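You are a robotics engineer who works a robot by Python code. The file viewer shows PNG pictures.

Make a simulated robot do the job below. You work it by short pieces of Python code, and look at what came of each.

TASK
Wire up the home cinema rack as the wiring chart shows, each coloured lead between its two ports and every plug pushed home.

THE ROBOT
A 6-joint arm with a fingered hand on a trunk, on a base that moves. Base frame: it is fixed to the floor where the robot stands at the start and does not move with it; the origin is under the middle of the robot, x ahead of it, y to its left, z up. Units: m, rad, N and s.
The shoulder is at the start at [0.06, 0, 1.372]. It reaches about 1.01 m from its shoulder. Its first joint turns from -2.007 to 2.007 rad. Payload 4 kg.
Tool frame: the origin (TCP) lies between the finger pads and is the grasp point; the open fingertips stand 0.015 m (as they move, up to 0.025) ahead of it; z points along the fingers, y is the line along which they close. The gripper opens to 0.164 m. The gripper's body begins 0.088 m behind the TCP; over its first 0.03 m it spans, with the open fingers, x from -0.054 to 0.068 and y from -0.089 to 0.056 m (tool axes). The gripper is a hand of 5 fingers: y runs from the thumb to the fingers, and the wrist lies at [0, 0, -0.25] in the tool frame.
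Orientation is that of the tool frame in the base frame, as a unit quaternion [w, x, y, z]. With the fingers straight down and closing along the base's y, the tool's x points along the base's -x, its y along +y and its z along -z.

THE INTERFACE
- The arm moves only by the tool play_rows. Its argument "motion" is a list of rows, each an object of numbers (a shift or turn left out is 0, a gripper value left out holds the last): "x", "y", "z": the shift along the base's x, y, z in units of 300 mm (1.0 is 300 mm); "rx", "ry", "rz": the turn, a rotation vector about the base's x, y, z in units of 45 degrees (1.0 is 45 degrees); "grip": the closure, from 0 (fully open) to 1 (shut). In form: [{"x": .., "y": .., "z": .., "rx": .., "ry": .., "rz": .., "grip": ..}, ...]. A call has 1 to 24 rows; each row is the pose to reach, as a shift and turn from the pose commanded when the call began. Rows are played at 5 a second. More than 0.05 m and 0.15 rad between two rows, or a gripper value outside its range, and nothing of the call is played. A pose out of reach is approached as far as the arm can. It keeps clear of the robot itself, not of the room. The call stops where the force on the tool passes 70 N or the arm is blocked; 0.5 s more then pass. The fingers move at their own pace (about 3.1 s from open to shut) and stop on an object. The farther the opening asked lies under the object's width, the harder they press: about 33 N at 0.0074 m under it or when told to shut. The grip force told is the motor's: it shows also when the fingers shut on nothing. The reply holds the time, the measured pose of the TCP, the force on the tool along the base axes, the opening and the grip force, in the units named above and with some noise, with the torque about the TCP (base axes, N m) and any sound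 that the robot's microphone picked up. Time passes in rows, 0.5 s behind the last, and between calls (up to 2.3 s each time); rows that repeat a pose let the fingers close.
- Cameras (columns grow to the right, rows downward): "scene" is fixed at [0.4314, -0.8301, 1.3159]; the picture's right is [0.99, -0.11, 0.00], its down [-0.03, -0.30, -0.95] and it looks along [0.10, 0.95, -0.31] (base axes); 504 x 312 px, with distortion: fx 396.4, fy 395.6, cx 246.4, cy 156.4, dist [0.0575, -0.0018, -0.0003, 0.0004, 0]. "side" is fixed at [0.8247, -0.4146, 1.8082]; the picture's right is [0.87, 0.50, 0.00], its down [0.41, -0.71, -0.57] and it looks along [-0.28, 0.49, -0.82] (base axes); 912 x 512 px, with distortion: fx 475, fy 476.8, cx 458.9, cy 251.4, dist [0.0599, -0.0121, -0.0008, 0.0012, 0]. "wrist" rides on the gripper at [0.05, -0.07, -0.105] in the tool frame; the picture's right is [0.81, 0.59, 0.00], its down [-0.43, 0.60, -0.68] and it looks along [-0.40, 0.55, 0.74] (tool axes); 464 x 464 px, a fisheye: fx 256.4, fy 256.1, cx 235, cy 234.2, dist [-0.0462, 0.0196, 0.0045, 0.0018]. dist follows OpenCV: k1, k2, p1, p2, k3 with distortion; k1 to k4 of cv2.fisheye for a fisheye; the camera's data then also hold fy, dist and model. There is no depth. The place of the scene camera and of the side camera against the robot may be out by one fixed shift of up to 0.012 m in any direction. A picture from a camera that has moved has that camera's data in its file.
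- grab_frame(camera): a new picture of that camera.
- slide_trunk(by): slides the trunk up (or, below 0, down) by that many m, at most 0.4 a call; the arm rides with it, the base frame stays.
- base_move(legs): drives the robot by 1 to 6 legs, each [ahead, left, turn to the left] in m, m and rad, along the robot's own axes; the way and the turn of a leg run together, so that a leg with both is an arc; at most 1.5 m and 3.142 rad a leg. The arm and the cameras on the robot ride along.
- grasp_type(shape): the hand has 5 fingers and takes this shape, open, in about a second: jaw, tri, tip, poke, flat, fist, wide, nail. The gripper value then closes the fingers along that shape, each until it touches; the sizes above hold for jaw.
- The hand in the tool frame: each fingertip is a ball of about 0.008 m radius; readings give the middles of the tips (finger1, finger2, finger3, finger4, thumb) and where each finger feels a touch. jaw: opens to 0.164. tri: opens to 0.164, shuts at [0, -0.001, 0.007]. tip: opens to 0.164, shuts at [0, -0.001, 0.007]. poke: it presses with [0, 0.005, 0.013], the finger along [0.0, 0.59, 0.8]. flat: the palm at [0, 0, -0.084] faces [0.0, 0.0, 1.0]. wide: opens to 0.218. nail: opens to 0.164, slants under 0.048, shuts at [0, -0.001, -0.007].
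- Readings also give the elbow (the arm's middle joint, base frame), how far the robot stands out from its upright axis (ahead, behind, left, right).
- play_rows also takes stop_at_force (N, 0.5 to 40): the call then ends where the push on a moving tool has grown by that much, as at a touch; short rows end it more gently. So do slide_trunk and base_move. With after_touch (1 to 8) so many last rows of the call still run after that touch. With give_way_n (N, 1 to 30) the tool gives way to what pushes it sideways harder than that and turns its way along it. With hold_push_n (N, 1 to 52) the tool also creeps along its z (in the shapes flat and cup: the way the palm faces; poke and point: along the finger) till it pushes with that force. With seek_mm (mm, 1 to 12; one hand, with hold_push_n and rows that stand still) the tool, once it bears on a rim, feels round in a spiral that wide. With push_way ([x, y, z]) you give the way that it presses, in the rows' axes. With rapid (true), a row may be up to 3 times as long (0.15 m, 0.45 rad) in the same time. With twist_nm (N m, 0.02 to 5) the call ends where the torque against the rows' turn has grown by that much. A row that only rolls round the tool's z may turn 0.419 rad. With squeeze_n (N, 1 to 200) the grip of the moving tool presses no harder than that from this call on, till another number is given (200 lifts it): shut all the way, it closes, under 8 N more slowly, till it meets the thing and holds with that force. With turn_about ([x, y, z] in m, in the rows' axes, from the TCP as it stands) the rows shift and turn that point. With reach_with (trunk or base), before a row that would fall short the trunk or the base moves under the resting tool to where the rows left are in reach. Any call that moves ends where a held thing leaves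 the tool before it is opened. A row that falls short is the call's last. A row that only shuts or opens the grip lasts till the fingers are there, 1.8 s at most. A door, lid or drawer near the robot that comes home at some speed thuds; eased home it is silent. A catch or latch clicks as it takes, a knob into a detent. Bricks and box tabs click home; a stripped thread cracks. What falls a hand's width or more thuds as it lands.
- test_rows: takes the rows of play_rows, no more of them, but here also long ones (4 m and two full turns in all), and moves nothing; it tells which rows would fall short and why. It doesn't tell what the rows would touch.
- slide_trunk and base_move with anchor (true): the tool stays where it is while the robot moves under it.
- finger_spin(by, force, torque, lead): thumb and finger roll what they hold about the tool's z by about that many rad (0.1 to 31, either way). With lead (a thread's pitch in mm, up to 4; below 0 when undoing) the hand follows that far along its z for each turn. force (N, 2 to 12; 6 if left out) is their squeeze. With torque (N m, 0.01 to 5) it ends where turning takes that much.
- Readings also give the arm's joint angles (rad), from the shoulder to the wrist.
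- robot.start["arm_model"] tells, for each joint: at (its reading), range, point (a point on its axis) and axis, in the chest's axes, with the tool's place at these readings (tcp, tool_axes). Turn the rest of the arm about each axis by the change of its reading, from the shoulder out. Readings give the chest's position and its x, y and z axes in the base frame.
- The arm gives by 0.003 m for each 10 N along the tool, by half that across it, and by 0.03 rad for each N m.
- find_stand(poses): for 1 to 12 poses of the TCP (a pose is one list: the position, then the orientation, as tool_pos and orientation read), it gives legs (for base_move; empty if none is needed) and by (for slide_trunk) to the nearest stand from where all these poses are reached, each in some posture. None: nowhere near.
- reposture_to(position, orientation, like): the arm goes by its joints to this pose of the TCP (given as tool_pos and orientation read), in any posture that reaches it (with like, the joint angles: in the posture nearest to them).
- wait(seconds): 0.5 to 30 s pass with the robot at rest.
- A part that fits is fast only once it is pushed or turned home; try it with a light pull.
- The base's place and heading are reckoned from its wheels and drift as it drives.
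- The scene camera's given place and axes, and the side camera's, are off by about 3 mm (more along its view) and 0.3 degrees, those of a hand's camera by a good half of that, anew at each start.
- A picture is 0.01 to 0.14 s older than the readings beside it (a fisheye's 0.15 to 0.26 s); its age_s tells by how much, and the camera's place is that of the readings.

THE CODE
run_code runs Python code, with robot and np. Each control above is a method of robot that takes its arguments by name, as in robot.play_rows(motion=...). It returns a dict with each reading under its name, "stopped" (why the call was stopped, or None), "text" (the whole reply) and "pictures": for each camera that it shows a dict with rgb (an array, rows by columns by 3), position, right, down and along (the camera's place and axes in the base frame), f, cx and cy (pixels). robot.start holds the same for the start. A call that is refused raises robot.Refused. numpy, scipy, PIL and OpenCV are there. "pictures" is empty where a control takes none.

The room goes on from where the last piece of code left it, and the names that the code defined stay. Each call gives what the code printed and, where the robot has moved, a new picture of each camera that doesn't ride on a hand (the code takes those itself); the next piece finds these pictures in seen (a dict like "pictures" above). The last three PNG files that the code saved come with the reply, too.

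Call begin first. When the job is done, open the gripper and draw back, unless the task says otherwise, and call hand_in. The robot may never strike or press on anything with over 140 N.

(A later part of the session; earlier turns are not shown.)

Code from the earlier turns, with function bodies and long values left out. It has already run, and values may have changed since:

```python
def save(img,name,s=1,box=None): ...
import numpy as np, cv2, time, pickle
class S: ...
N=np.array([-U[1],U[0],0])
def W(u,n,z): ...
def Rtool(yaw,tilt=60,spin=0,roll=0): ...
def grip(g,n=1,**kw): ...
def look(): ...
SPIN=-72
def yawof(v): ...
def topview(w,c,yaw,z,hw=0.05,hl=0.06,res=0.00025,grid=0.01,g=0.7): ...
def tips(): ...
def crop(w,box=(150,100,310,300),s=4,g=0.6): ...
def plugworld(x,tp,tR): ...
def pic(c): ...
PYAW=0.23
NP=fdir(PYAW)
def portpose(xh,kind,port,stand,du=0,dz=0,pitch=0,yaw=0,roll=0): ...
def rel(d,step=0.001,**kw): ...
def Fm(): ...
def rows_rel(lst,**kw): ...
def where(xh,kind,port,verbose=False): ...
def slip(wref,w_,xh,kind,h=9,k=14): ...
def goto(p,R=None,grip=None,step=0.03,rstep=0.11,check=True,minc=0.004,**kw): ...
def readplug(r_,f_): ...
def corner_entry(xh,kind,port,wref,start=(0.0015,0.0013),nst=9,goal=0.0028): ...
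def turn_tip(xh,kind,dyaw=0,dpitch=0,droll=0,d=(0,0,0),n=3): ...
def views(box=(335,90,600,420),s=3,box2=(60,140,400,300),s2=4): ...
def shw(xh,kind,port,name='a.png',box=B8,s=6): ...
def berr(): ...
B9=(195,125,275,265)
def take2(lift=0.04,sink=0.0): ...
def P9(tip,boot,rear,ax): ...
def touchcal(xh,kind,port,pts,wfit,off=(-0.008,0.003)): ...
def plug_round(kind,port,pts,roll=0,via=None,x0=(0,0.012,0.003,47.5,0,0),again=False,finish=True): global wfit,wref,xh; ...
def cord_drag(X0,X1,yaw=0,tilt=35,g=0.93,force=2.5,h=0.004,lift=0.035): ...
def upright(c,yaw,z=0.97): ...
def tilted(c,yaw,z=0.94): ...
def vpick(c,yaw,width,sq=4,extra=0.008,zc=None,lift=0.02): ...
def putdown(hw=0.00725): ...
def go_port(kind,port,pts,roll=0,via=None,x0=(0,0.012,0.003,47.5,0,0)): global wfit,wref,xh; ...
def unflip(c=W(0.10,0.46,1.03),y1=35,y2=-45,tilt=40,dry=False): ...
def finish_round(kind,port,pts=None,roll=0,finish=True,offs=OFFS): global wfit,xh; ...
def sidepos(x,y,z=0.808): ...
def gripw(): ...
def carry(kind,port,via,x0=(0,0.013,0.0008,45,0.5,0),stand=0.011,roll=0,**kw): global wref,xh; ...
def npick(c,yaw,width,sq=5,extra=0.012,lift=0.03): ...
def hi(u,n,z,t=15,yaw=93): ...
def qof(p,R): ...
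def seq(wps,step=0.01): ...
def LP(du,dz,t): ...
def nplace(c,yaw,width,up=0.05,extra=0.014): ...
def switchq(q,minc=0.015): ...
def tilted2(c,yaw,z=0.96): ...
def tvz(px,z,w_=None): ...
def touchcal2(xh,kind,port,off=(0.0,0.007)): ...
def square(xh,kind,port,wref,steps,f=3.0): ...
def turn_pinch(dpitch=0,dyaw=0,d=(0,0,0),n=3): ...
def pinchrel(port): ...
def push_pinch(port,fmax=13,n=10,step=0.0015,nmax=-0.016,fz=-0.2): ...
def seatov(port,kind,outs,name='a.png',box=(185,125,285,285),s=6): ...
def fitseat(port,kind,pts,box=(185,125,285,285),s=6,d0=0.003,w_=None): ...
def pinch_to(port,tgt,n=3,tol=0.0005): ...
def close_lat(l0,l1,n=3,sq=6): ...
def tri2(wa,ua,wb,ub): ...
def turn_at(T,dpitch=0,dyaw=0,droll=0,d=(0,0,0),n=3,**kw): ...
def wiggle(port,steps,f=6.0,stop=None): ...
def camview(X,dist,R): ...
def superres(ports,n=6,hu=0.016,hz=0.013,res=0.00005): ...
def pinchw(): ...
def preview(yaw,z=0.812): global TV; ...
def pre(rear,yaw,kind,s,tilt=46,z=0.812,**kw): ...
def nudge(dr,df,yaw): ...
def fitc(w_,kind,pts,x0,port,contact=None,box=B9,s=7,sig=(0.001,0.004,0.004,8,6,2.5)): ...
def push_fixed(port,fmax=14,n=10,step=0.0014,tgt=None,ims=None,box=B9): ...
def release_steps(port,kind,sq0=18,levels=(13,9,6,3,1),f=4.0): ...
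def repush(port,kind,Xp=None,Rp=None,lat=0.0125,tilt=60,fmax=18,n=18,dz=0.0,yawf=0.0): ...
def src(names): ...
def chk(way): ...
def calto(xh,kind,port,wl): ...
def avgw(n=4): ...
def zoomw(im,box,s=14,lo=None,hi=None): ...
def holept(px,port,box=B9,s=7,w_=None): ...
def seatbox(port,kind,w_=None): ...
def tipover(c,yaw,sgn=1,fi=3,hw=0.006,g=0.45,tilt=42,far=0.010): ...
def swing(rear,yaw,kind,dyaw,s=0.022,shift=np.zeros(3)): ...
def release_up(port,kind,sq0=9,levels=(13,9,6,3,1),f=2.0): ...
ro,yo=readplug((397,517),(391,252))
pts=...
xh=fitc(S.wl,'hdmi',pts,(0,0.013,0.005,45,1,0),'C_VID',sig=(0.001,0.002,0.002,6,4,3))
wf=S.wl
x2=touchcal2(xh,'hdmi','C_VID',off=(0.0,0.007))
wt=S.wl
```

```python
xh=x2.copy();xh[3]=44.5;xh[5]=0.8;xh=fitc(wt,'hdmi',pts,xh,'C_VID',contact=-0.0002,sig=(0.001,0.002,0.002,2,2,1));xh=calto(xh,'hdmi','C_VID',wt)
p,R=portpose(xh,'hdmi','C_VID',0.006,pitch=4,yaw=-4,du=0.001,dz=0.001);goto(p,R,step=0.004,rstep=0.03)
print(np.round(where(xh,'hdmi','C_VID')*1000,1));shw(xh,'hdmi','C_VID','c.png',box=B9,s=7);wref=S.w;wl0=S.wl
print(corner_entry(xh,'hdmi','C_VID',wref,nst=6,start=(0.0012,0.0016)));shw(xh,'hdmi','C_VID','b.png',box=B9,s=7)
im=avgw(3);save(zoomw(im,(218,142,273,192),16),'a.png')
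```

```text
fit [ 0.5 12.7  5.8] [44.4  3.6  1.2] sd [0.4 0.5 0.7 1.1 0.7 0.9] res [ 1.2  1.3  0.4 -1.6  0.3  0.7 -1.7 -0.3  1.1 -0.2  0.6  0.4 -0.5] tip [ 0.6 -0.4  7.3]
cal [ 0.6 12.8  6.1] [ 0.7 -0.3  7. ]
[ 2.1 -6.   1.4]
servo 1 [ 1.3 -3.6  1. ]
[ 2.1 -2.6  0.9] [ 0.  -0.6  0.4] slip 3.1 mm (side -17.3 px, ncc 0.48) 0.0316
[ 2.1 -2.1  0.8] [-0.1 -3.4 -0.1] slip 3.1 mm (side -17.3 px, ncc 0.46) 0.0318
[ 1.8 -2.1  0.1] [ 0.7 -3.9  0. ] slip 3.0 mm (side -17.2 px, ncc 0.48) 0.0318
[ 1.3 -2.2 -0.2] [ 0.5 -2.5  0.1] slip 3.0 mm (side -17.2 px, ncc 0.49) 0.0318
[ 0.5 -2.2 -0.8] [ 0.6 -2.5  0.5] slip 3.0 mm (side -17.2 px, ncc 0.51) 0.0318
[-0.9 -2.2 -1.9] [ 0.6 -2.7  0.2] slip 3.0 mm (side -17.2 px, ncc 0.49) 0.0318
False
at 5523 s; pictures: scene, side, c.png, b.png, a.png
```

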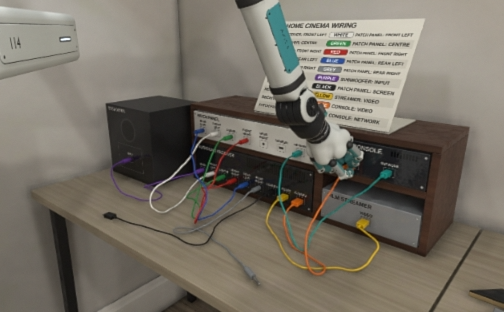

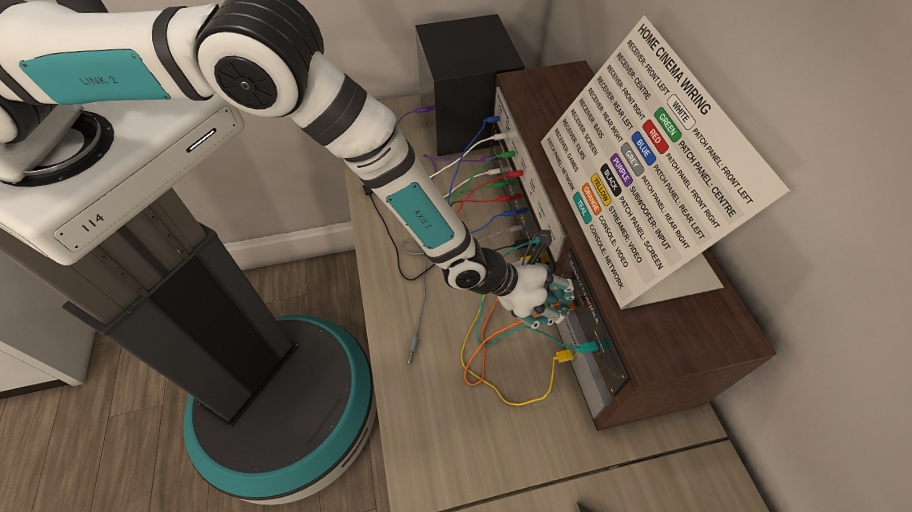

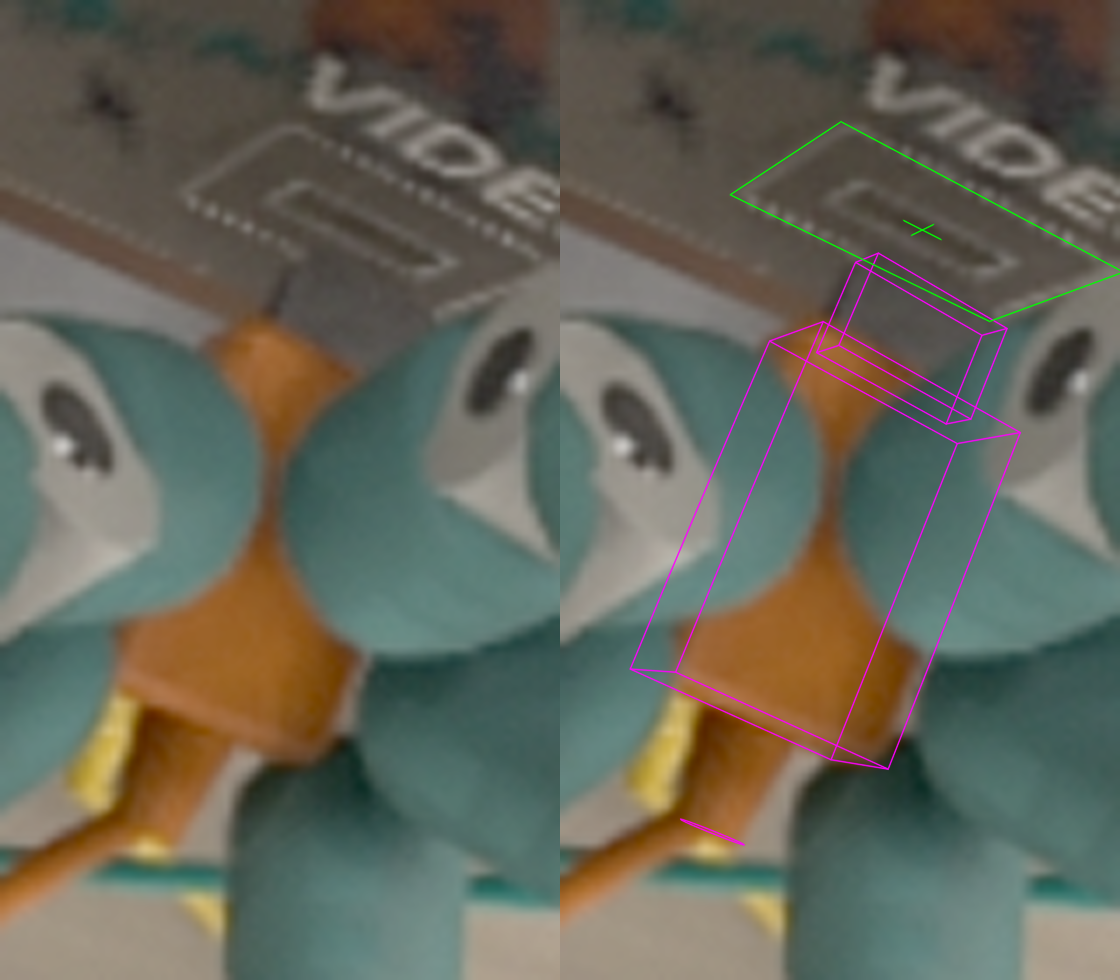

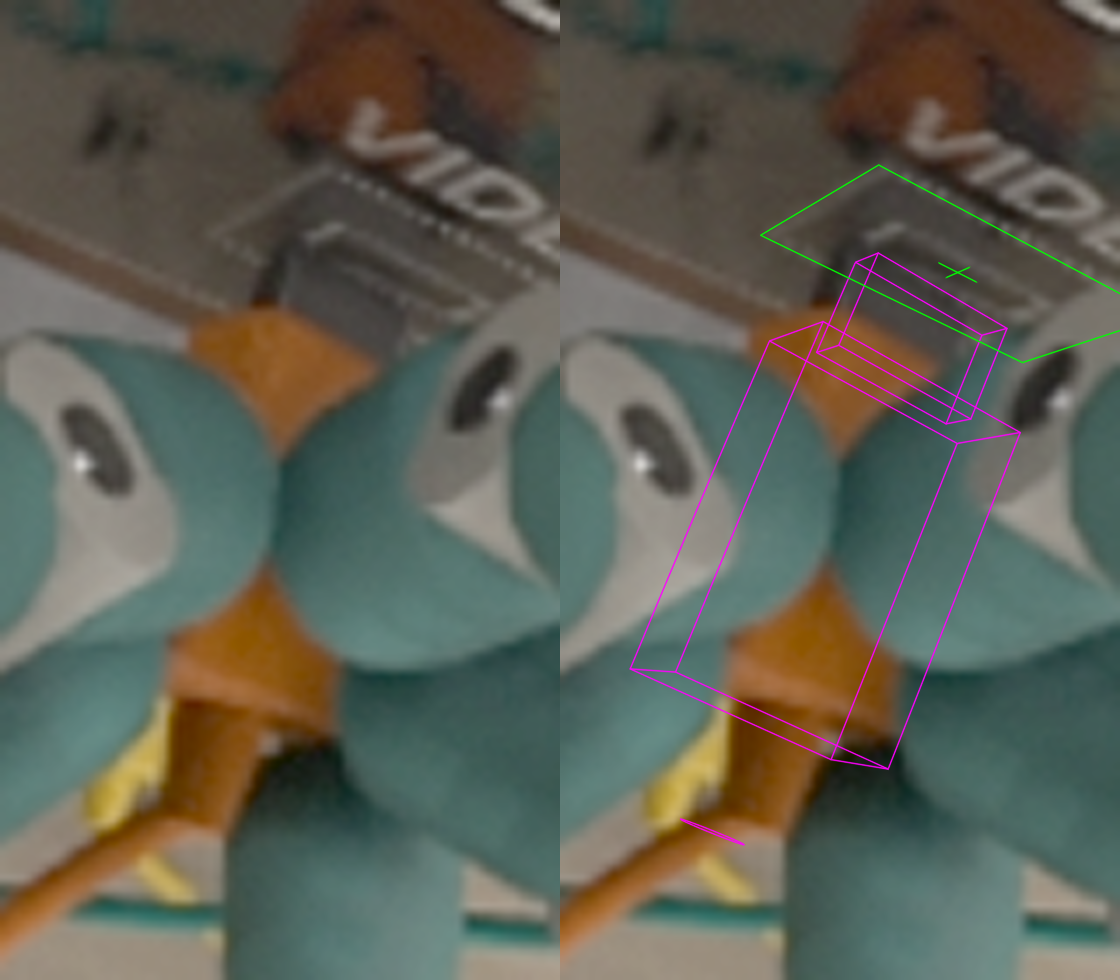

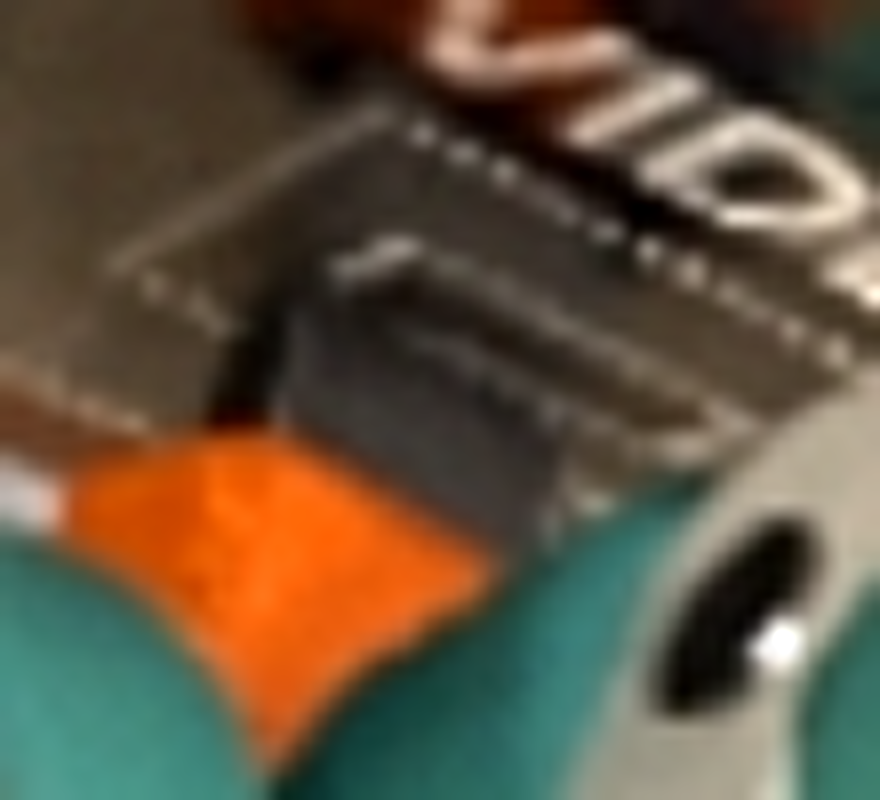

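```python
tips();e=where(xh,'hdmi','C_VID');wn=S.wl
im=avgw(4);save(zoomw(im,(205,150,275,250),10),'a.png')
sd_=np.mean([pic('side')['rgb'].astype(float) for i in range(3)],0);save(zoomw(sd_,(545,285,595,330),18),'c.png')
sc_=np.mean([pic('scene')['rgb'].astype(float) for i in range(3)],0);save(zoomw(sc_,(330,145,375,190),18),'b.png')
```

```text
t 5522.4 tips [[0, -13, 1], [13, -3, 0], [16, 14, 4], [-14, 11, 2], [-15, -5, 2]] op 0.0318 gf 9.1 touch [None, None, [12, 11, 11], [-9, 8, 6], None]
at 5530 s; pictures: scene, side, a.png, c.png, b.png
```

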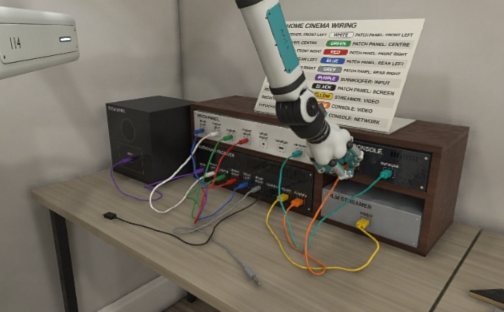

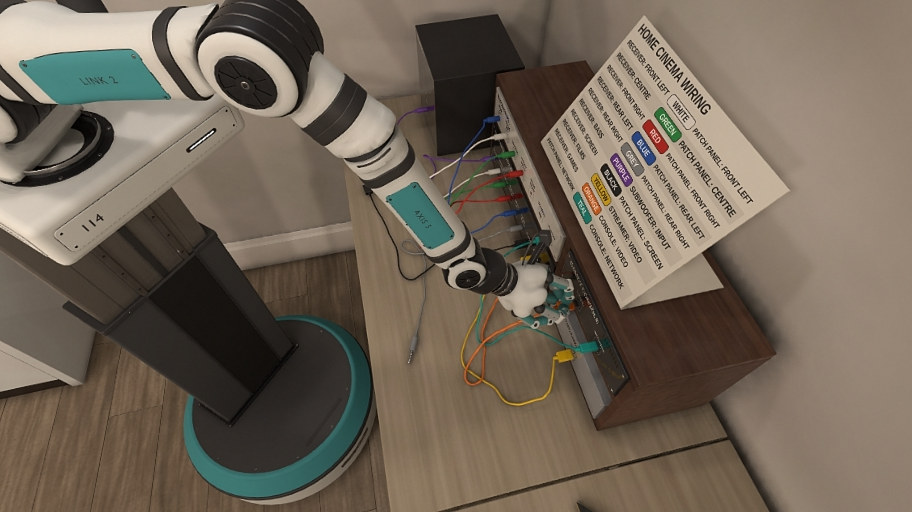

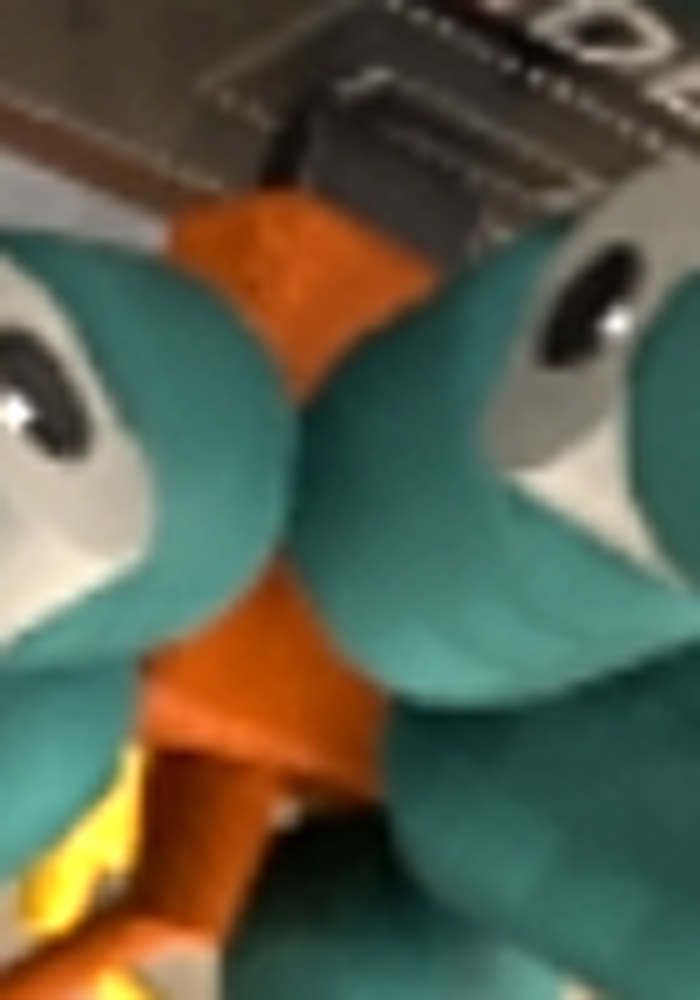

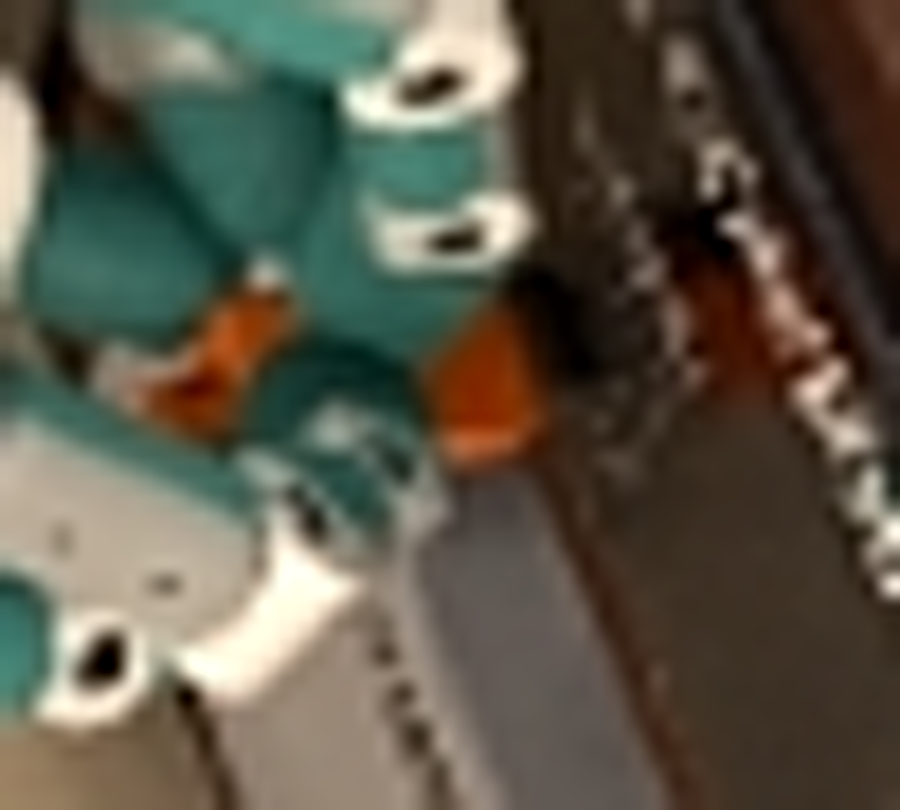

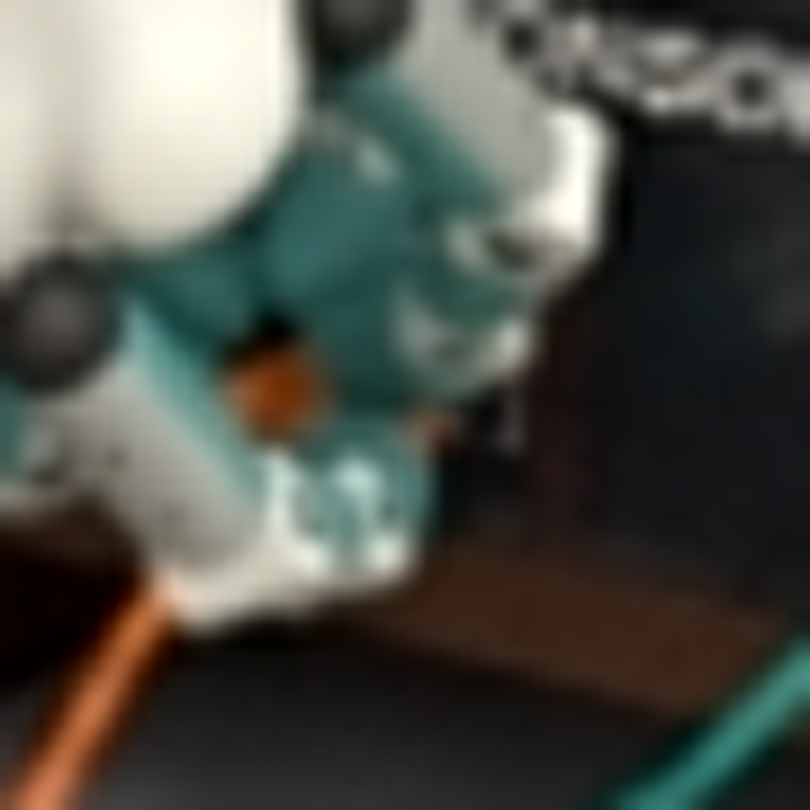

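```python
bx=(205,150,275,250)
pts2=dict(nTL=(320,92,0.8),nTR=(480,208,0.8),bTL=(292,186,0.7),bBL=(168,220,0.7),sh=(438,270),rtop=(150,688),rtop_=(378,775),boot=(178,932,0.8))
x4=fitc(wn,'hdmi',pts2,(0.002,0.011,0.008,48,10,10),'C_VID',contact=-0.0001,box=bx,s=10,sig=(0.003,0.003,0.003,10,10,15));S.wl=wn;shw(x4,'hdmi','C_VID','b.png',box=B9,s=7)
X,R=plugworld(x4,wn['tp'],wn['tR']);print('yaw',yawof(R[:,1])-PYAW,'pitch',np.degrees(np.arcsin(R[2,1])),'roll(right side up +)',np.degrees(np.arcsin(R[2,0])))
ft=np.array(S.r['fingertips']);print([np.round(R.T@(wn['tp']+wn['tR']@f-X)*1000,1) for f in ft])
print([np.round(R.T@(wn['tp']+wn['tR']@np.array(f)-X)*1000,1) for f in S.r['touch'] if f is not None])
```

```text
fit [2.  9.8 6.2] [54.   8.2 12. ] sd [0.5 0.6 0.9 1.1 0.8 2.2] res [ 0.6 -0.1  0.4 -1.8 -0.8 -0.5  0.2  0.4 -1.1  0.8 -2.2  1.5 -1.3  0.2] tip [-2.4 -0.3 -6.4]
yaw 0.3512346913985873 pitch -5.542230724162908 roll(right side up +) -11.546533304332176
[array([-5.2,  9.2, 21.1]), array([ 7.7,  1.3, 16.2]), array([13. , -5.9,  1. ]), array([-16.3,  -1.9,  -1.6]), array([-18.9,   7.6,  11. ])]
[array([11. ,  1. , -2.1]), array([-11.1,   1.9,  -1.6])]
at 5530 s; pictures: b.png
```

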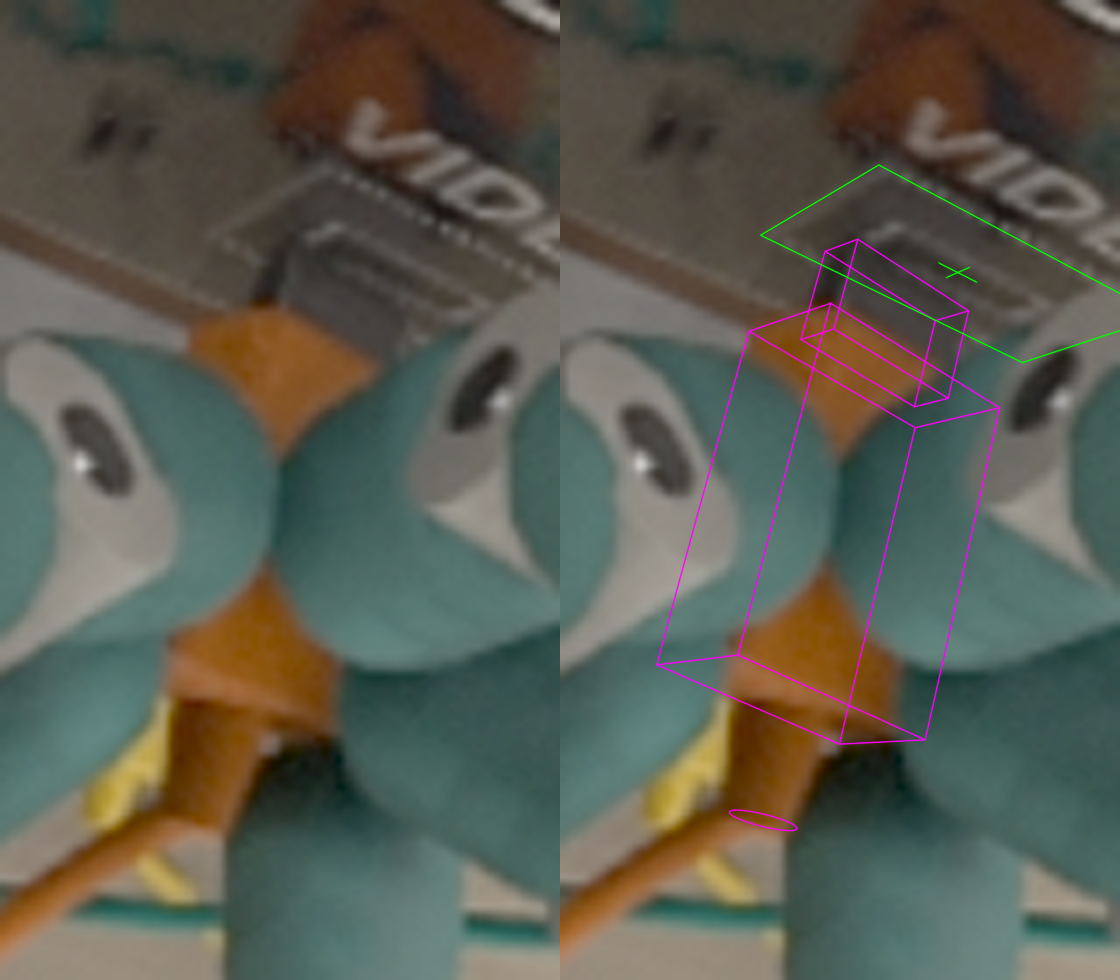

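```python
xh=x4;wref=wn
def pose_rep(xh,kind,port,wref):
    e=where(xh,kind,port);X,R=plugworld(xh,S.wl['tp'],S.wl['tR'])
    print(np.round(e*1000,1),'F',np.round(Fm(),1),'yaw %.1f pitch %.1f roll %.1f'%(yawof(R[:,1])-PYAW,np.degrees(np.arcsin(R[2,1])),np.degrees(np.arcsin(R[2,0]))),slip(wref,S.w,xh,kind),S.r['opening']);return e
for k in range(4):
    F=Fm();turn_tip(xh,'hdmi',dyaw=0.5,dpitch=0.3,droll=-2.9,d=(0.0002,float(np.clip((2.0+F[1])*0.0004,-0.0004,0.0006)),0.0006));pose_rep(xh,'hdmi','C_VID',wref)
shw(xh,'hdmi','C_VID','b.png',box=B9,s=7);tips();print(S.q)
im=avgw(3);save(zoomw(im,(205,150,275,250),10),'a.png')
```

```text
[-2.2 -0.7 -4.6] F [ 0.  -1.   0.1] yaw 0.7 pitch -5.1 roll -8.6 slip 0.2 mm (side 0.4 px, ncc 0.93) 0.0317
[-2.  -0.4 -3.9] F [ 0.3 -4.2  0.5] yaw 0.9 pitch -5.3 roll -5.8 slip 0.2 mm (side 0.4 px, ncc 0.86) 0.0317
[-1.5 -1.4 -3.7] F [-0.  -2.1  0.6] yaw 1.5 pitch -5.0 roll -2.9 slip 0.0 mm (side -0.8 px, ncc 0.82) 0.0286
[-1.6 -1.9 -2.6] F [-0.5 -1.6 -0.1] yaw 1.4 pitch -4.7 roll -0.1 slip 0.9 mm (side -0.1 px, ncc 0.75) 0.0259
 t 5540.5 tips [[-1, -14, 3], [12, -4, 3], [13, 13, 5], [-12, 12, 5], [-16, -5, 4]] op 0.0259 gf 5.4 touch [None, None, [9, 14, 8], [-6, 11, 8], None]
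[-0.44   1.267  0.     1.468 -0.072 -0.506  1.646]
at 5544 s; pictures: scene, side, b.png, a.png
```

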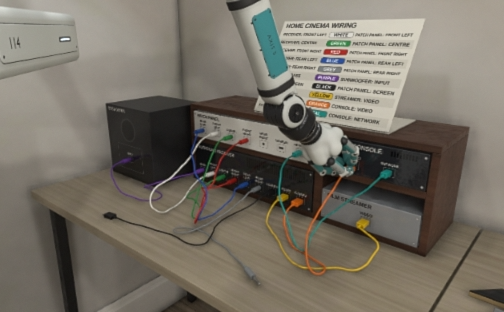

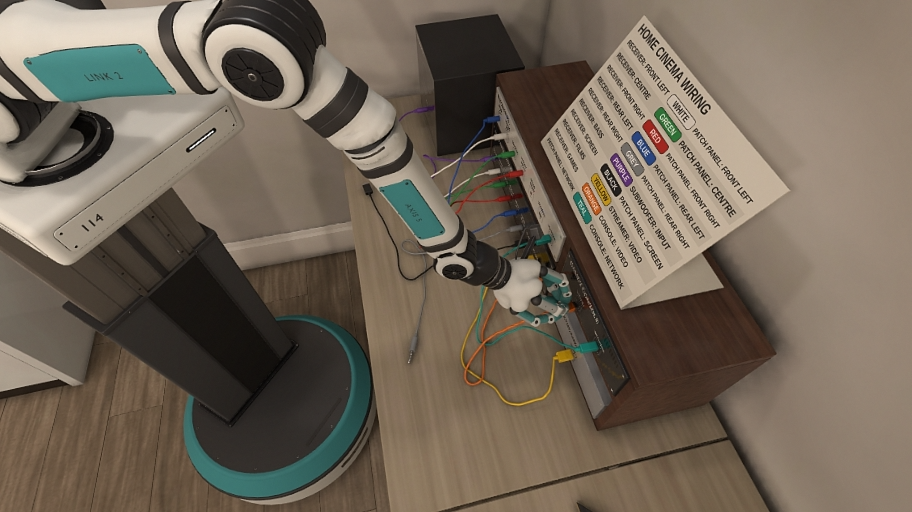

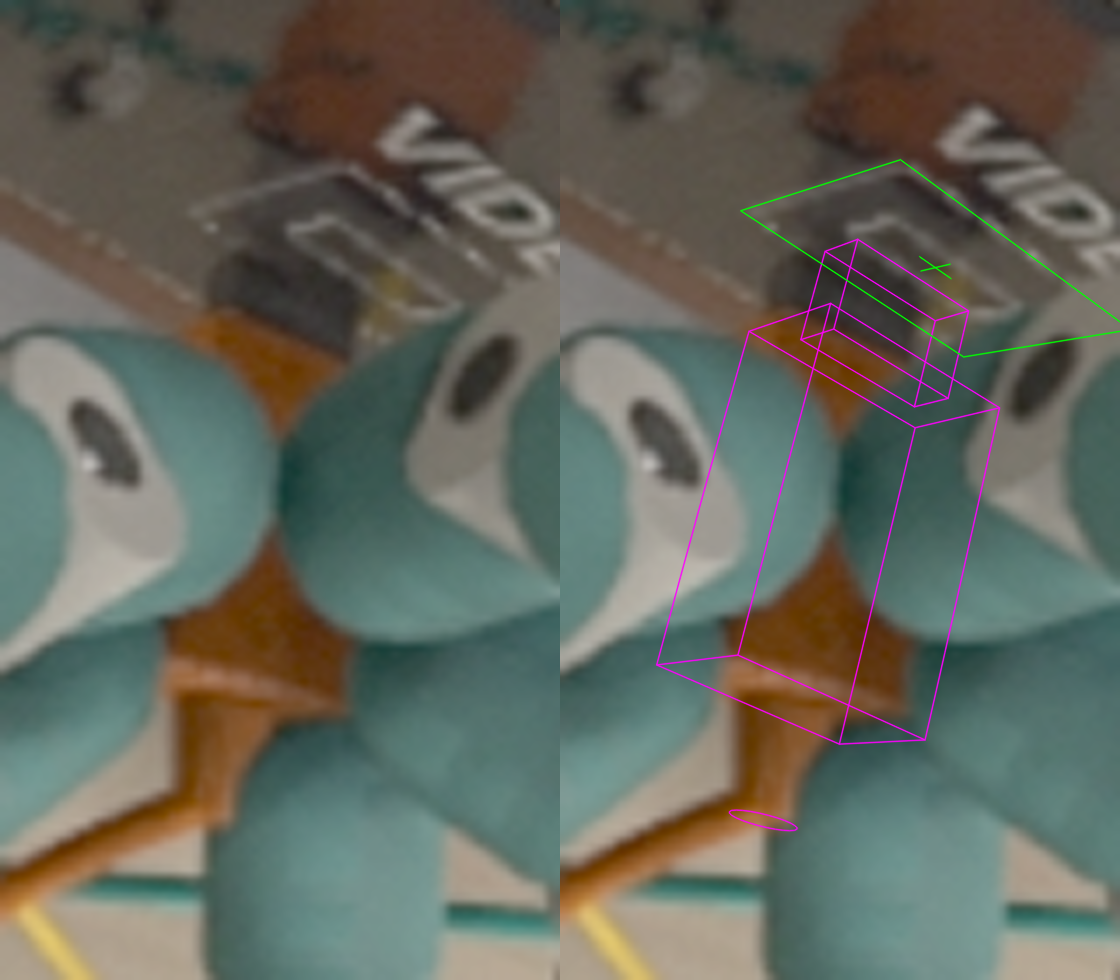

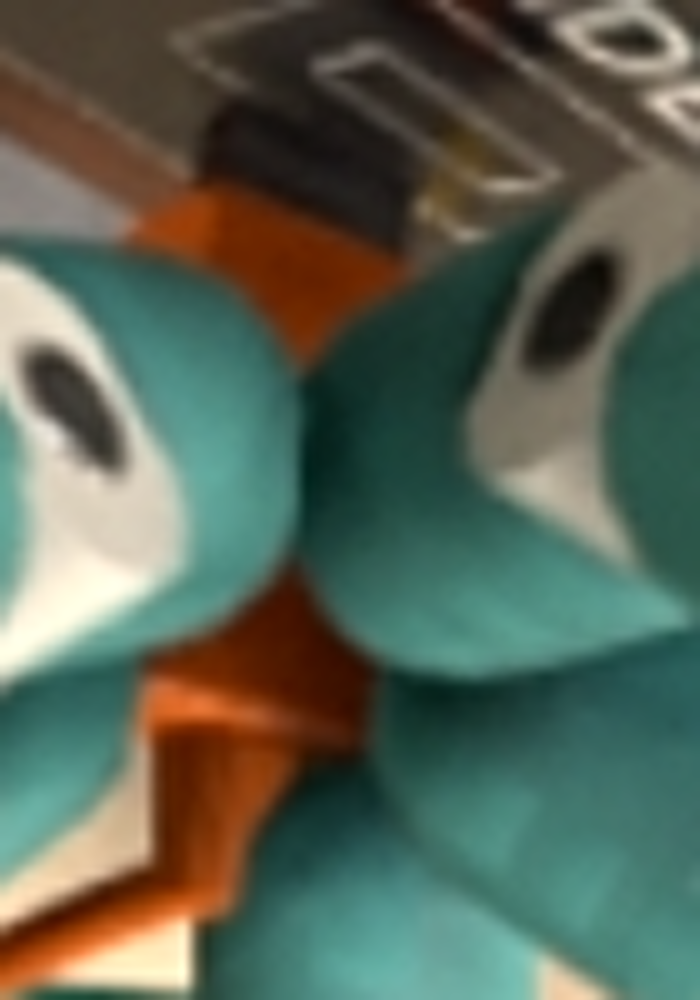

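```python
grip(1.0,6,squeeze_n=9);look();tips();print(np.round(Fm(),1));w_a=S.w
grip(1.0,6,squeeze_n=9);look();tips();print(np.round(Fm(),1))
save(np.hstack([crop(x_,(185,125,285,275),5,0.55) for x_ in (w_a,S.w)]),'a.png')
sc_=pic('scene')['rgb'].astype(float);save(zoomw(sc_,(325,145,375,195),16),'b.png')
```

```text
t 5547.8 tips [[0, -12, 4], [11, -4, 5], [13, 12, 6], [-12, 10, 5], [-12, -4, 4]] op 0.0198 gf 4.7 touch [None, None, [10, 11, 9], [-8, 9, 9], None]
[-0.4 -4.9  0.9]
 t 5550.0 tips [[0, -12, 4], [11, -4, 5], [13, 12, 6], [-12, 10, 5], [-12, -4, 4]] op 0.0198 gf 5.1 touch [None, None, [10, 10, 9], [-8, 9, 8], None]
[-0.4 -5.   1. ]
at 5551 s; pictures: scene, side, a.png, b.png
```

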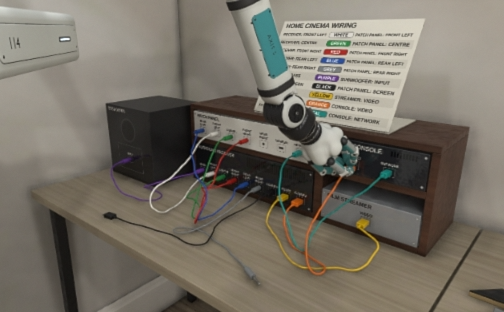

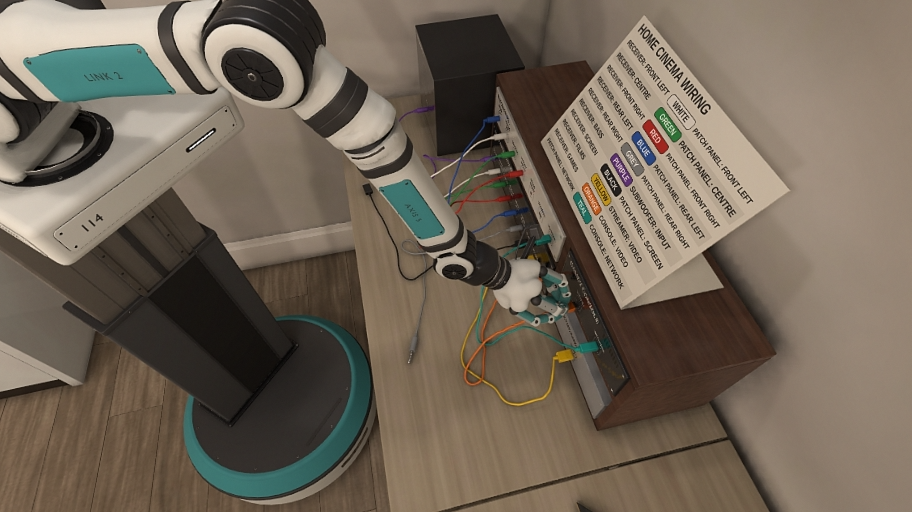

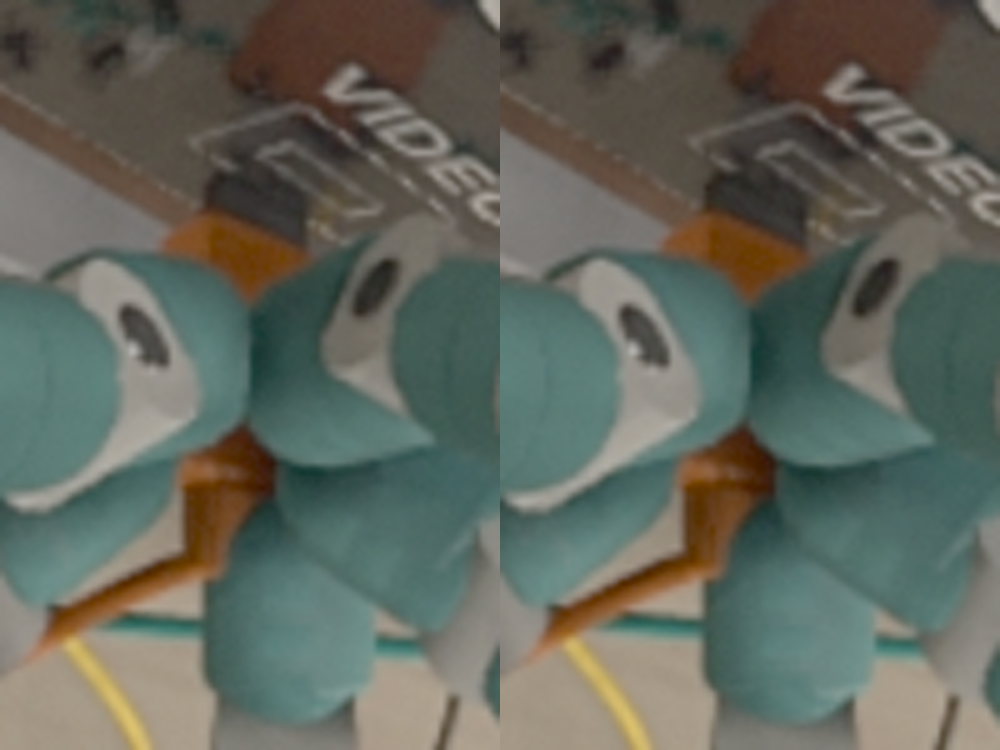

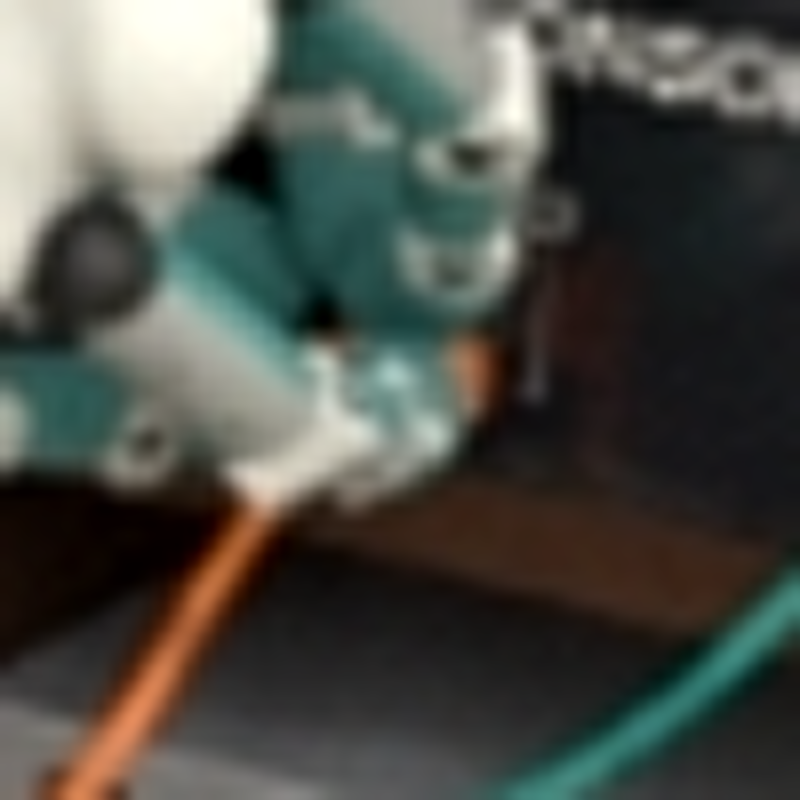

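```python
ims=[]
for k in range(7):
    rows_rel([(-NP*0.0009,1.0)]*5,squeeze_n=12);look();print(np.round(Fm(),1),end='');tips();ims.append(S.w)
    if Fm()[1]>-0.6 and k>1: break
save(np.hstack([crop(x_,(185,125,285,275),4,0.55) for x_ in (ims[0],ims[len(ims)//2],ims[-1])]),'a.png')
```

```text
[-0.2 -4.9  1. ] t 5554.6 tips [[0, -12, 4], [11, -4, 5], [13, 12, 6], [-11, 10, 6], [-12, -4, 4]] op 0.0198 gf 5.2 touch [None, None, [11, 10, 9], [-9, 9, 8], None]
[-0.7 -3.1  0.5] t 5556.7 tips [[0, -12, 4], [10, -3, 2], [14, 10, 6], [-13, 9, 6], [-12, -4, 4]] op 0.0198 gf 5.3 touch [None, None, [10, 11, 8], [-9, 10, 9], None]
[-0.3 -1.3  0.3] t 5558.8 tips [[0, -12, 4], [10, -3, 2], [14, 10, 6], [-13, 9, 6], [-12, -4, 4]] op 0.0198 gf 5.4 touch [None, None, [9, 11, 8], [-8, 8, 8], None]
[ 0.1  0.3 -0.1] t 5561.1 tips [[-1, -9, 3], [7, -2, 2], [12, 8, 6], [-11, 8, 6], [-11, -4, 4]] op 0.0148 gf 11.9 touch [None, None, None, [-9, 6, 11], None]
at 5561 s; pictures: scene, side, a.png
```

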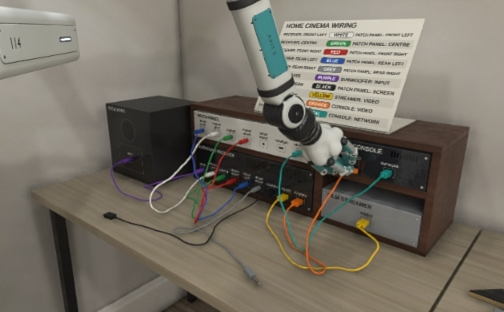

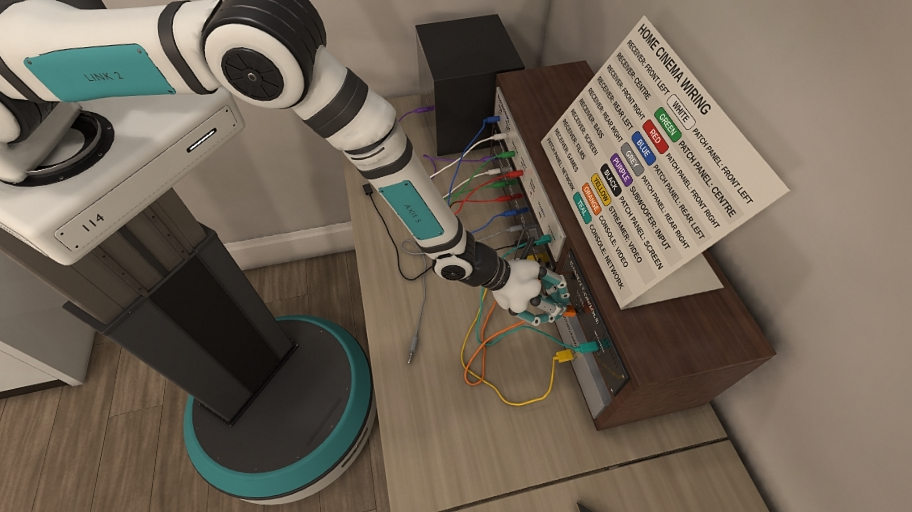

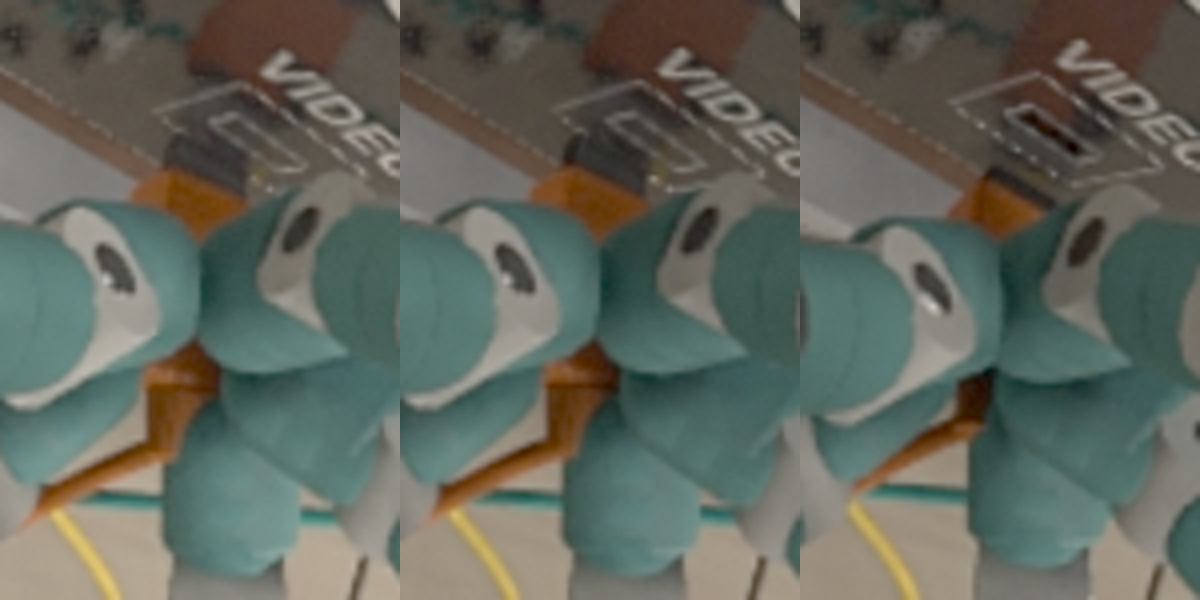

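```python
ims=[]
for sq in (18,28):
    rows_rel([(NP*0.0005,1.0)]*5,squeeze_n=sq);look();print(np.round(Fm(),1),end='');tips();ims.append(S.w)
    t=S.r.get('touch')
    if t and t[2] is not None and t[3] is not None and gripw()<0.022: break
save(np.hstack([crop(x_,(185,125,285,275),5,0.55) for x_ in ims]),'a.png')
sc_=pic('scene')['rgb'].astype(float);save(zoomw(sc_,(325,145,375,195),16),'b.png')
```

```text
[-0.2 -0.1 -0.3] t 5565.3 tips [[1, -8, 3], [0, 3, -2], [13, 5, 4], [-10, 8, 5], [-9, -3, 4]] op 0.0145 gf 17.7 touch [None, None, None, [-8, 6, 8], None]
SOUND heard thud
[-0.2 -0.4 -0.1] t 5567.5 tips [[-2, -9, 11], [0, 0, 7], [5, 8, 12], [-6, 7, 9], [-9, -3, 8]] op 0.0 gf 28.1 touch None
at 5567 s; pictures: scene, side, a.png, b.png
```

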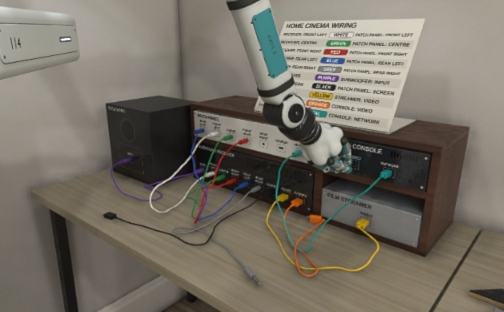

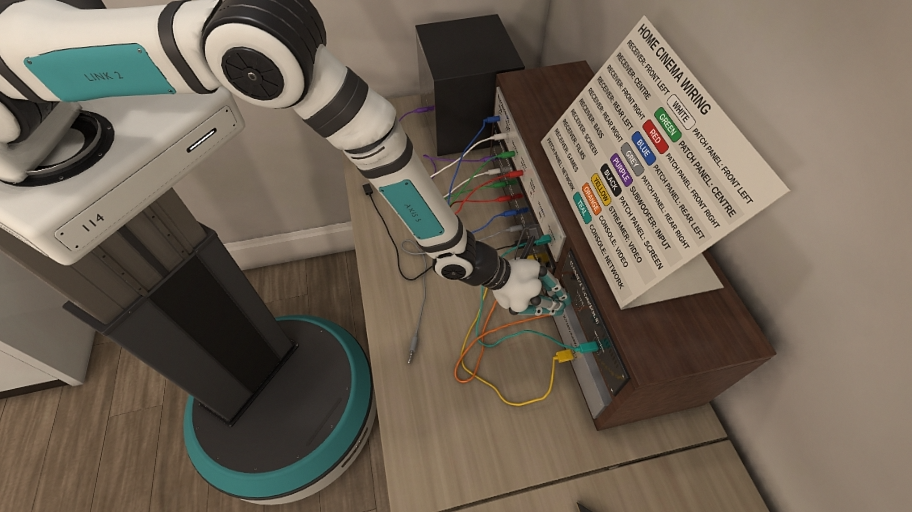

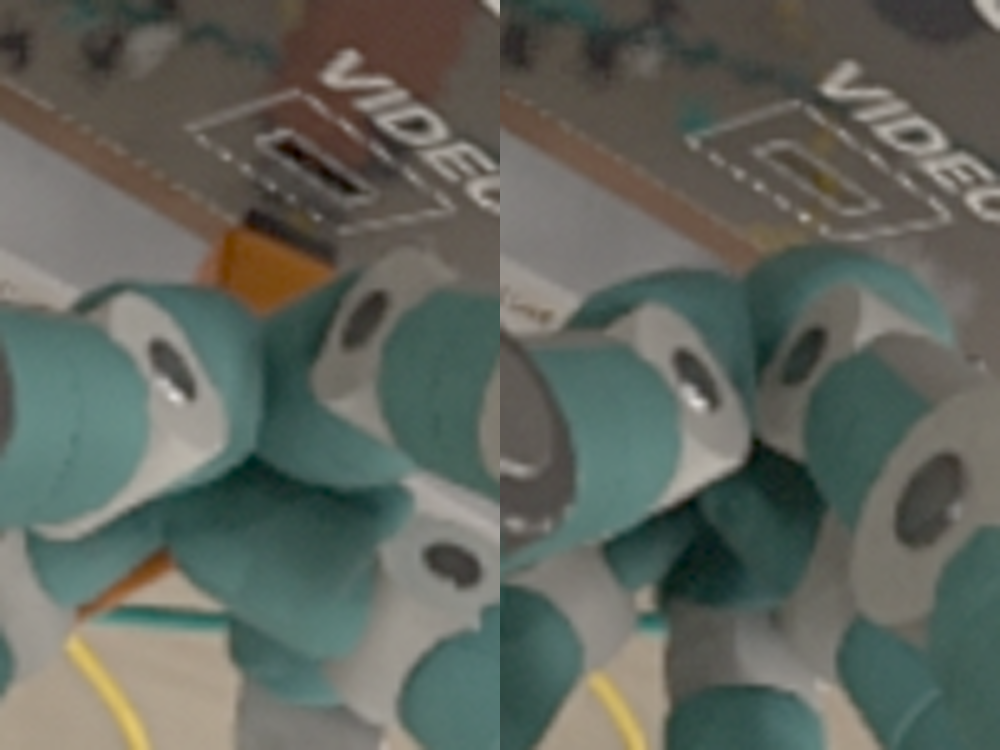

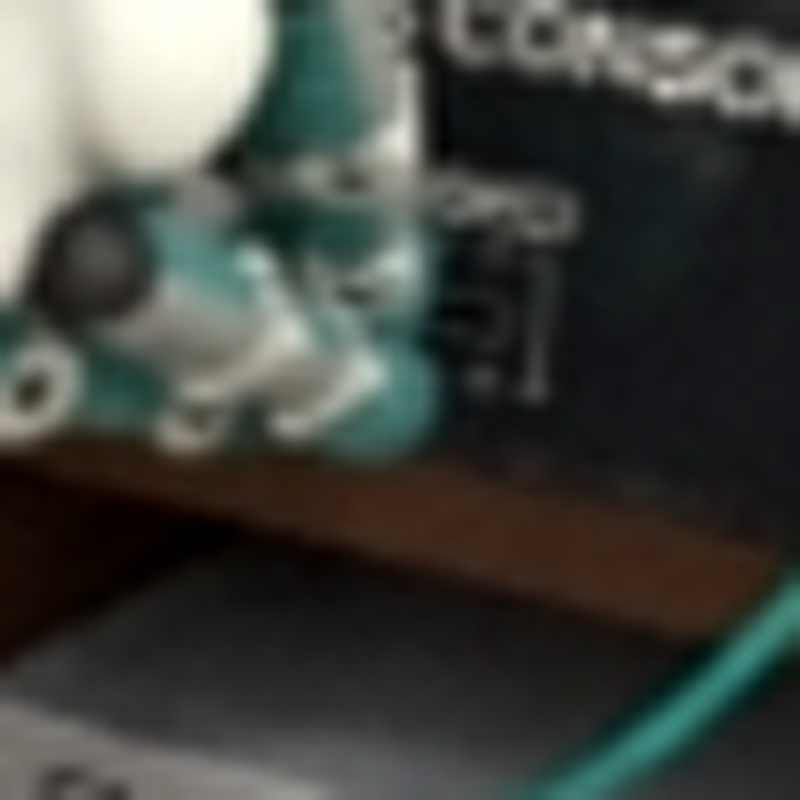

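```python
rel(-N*0.05,step=0.01);grip(0.4,2,squeeze_n=6);grip(0.4,1)
goto(W(0.47,0.46,1.02),Rtool(-5,40,SPIN));w7=look()
TV=dict(c=W(0.45,0.51,0),yaw=0,z=0.808,hw=0.16,hl=0.15,res=0.00033);save(topview(w7,**TV),'a.png')
goto(W(0.30,0.30,1.05),Rtool(0,45,SPIN));views(box=(430,230,610,430),s=5,box2=(240,170,400,300),s2=7)
```

```text
at 5575 s; pictures: scene, side, a.png, b.png, c.png
```

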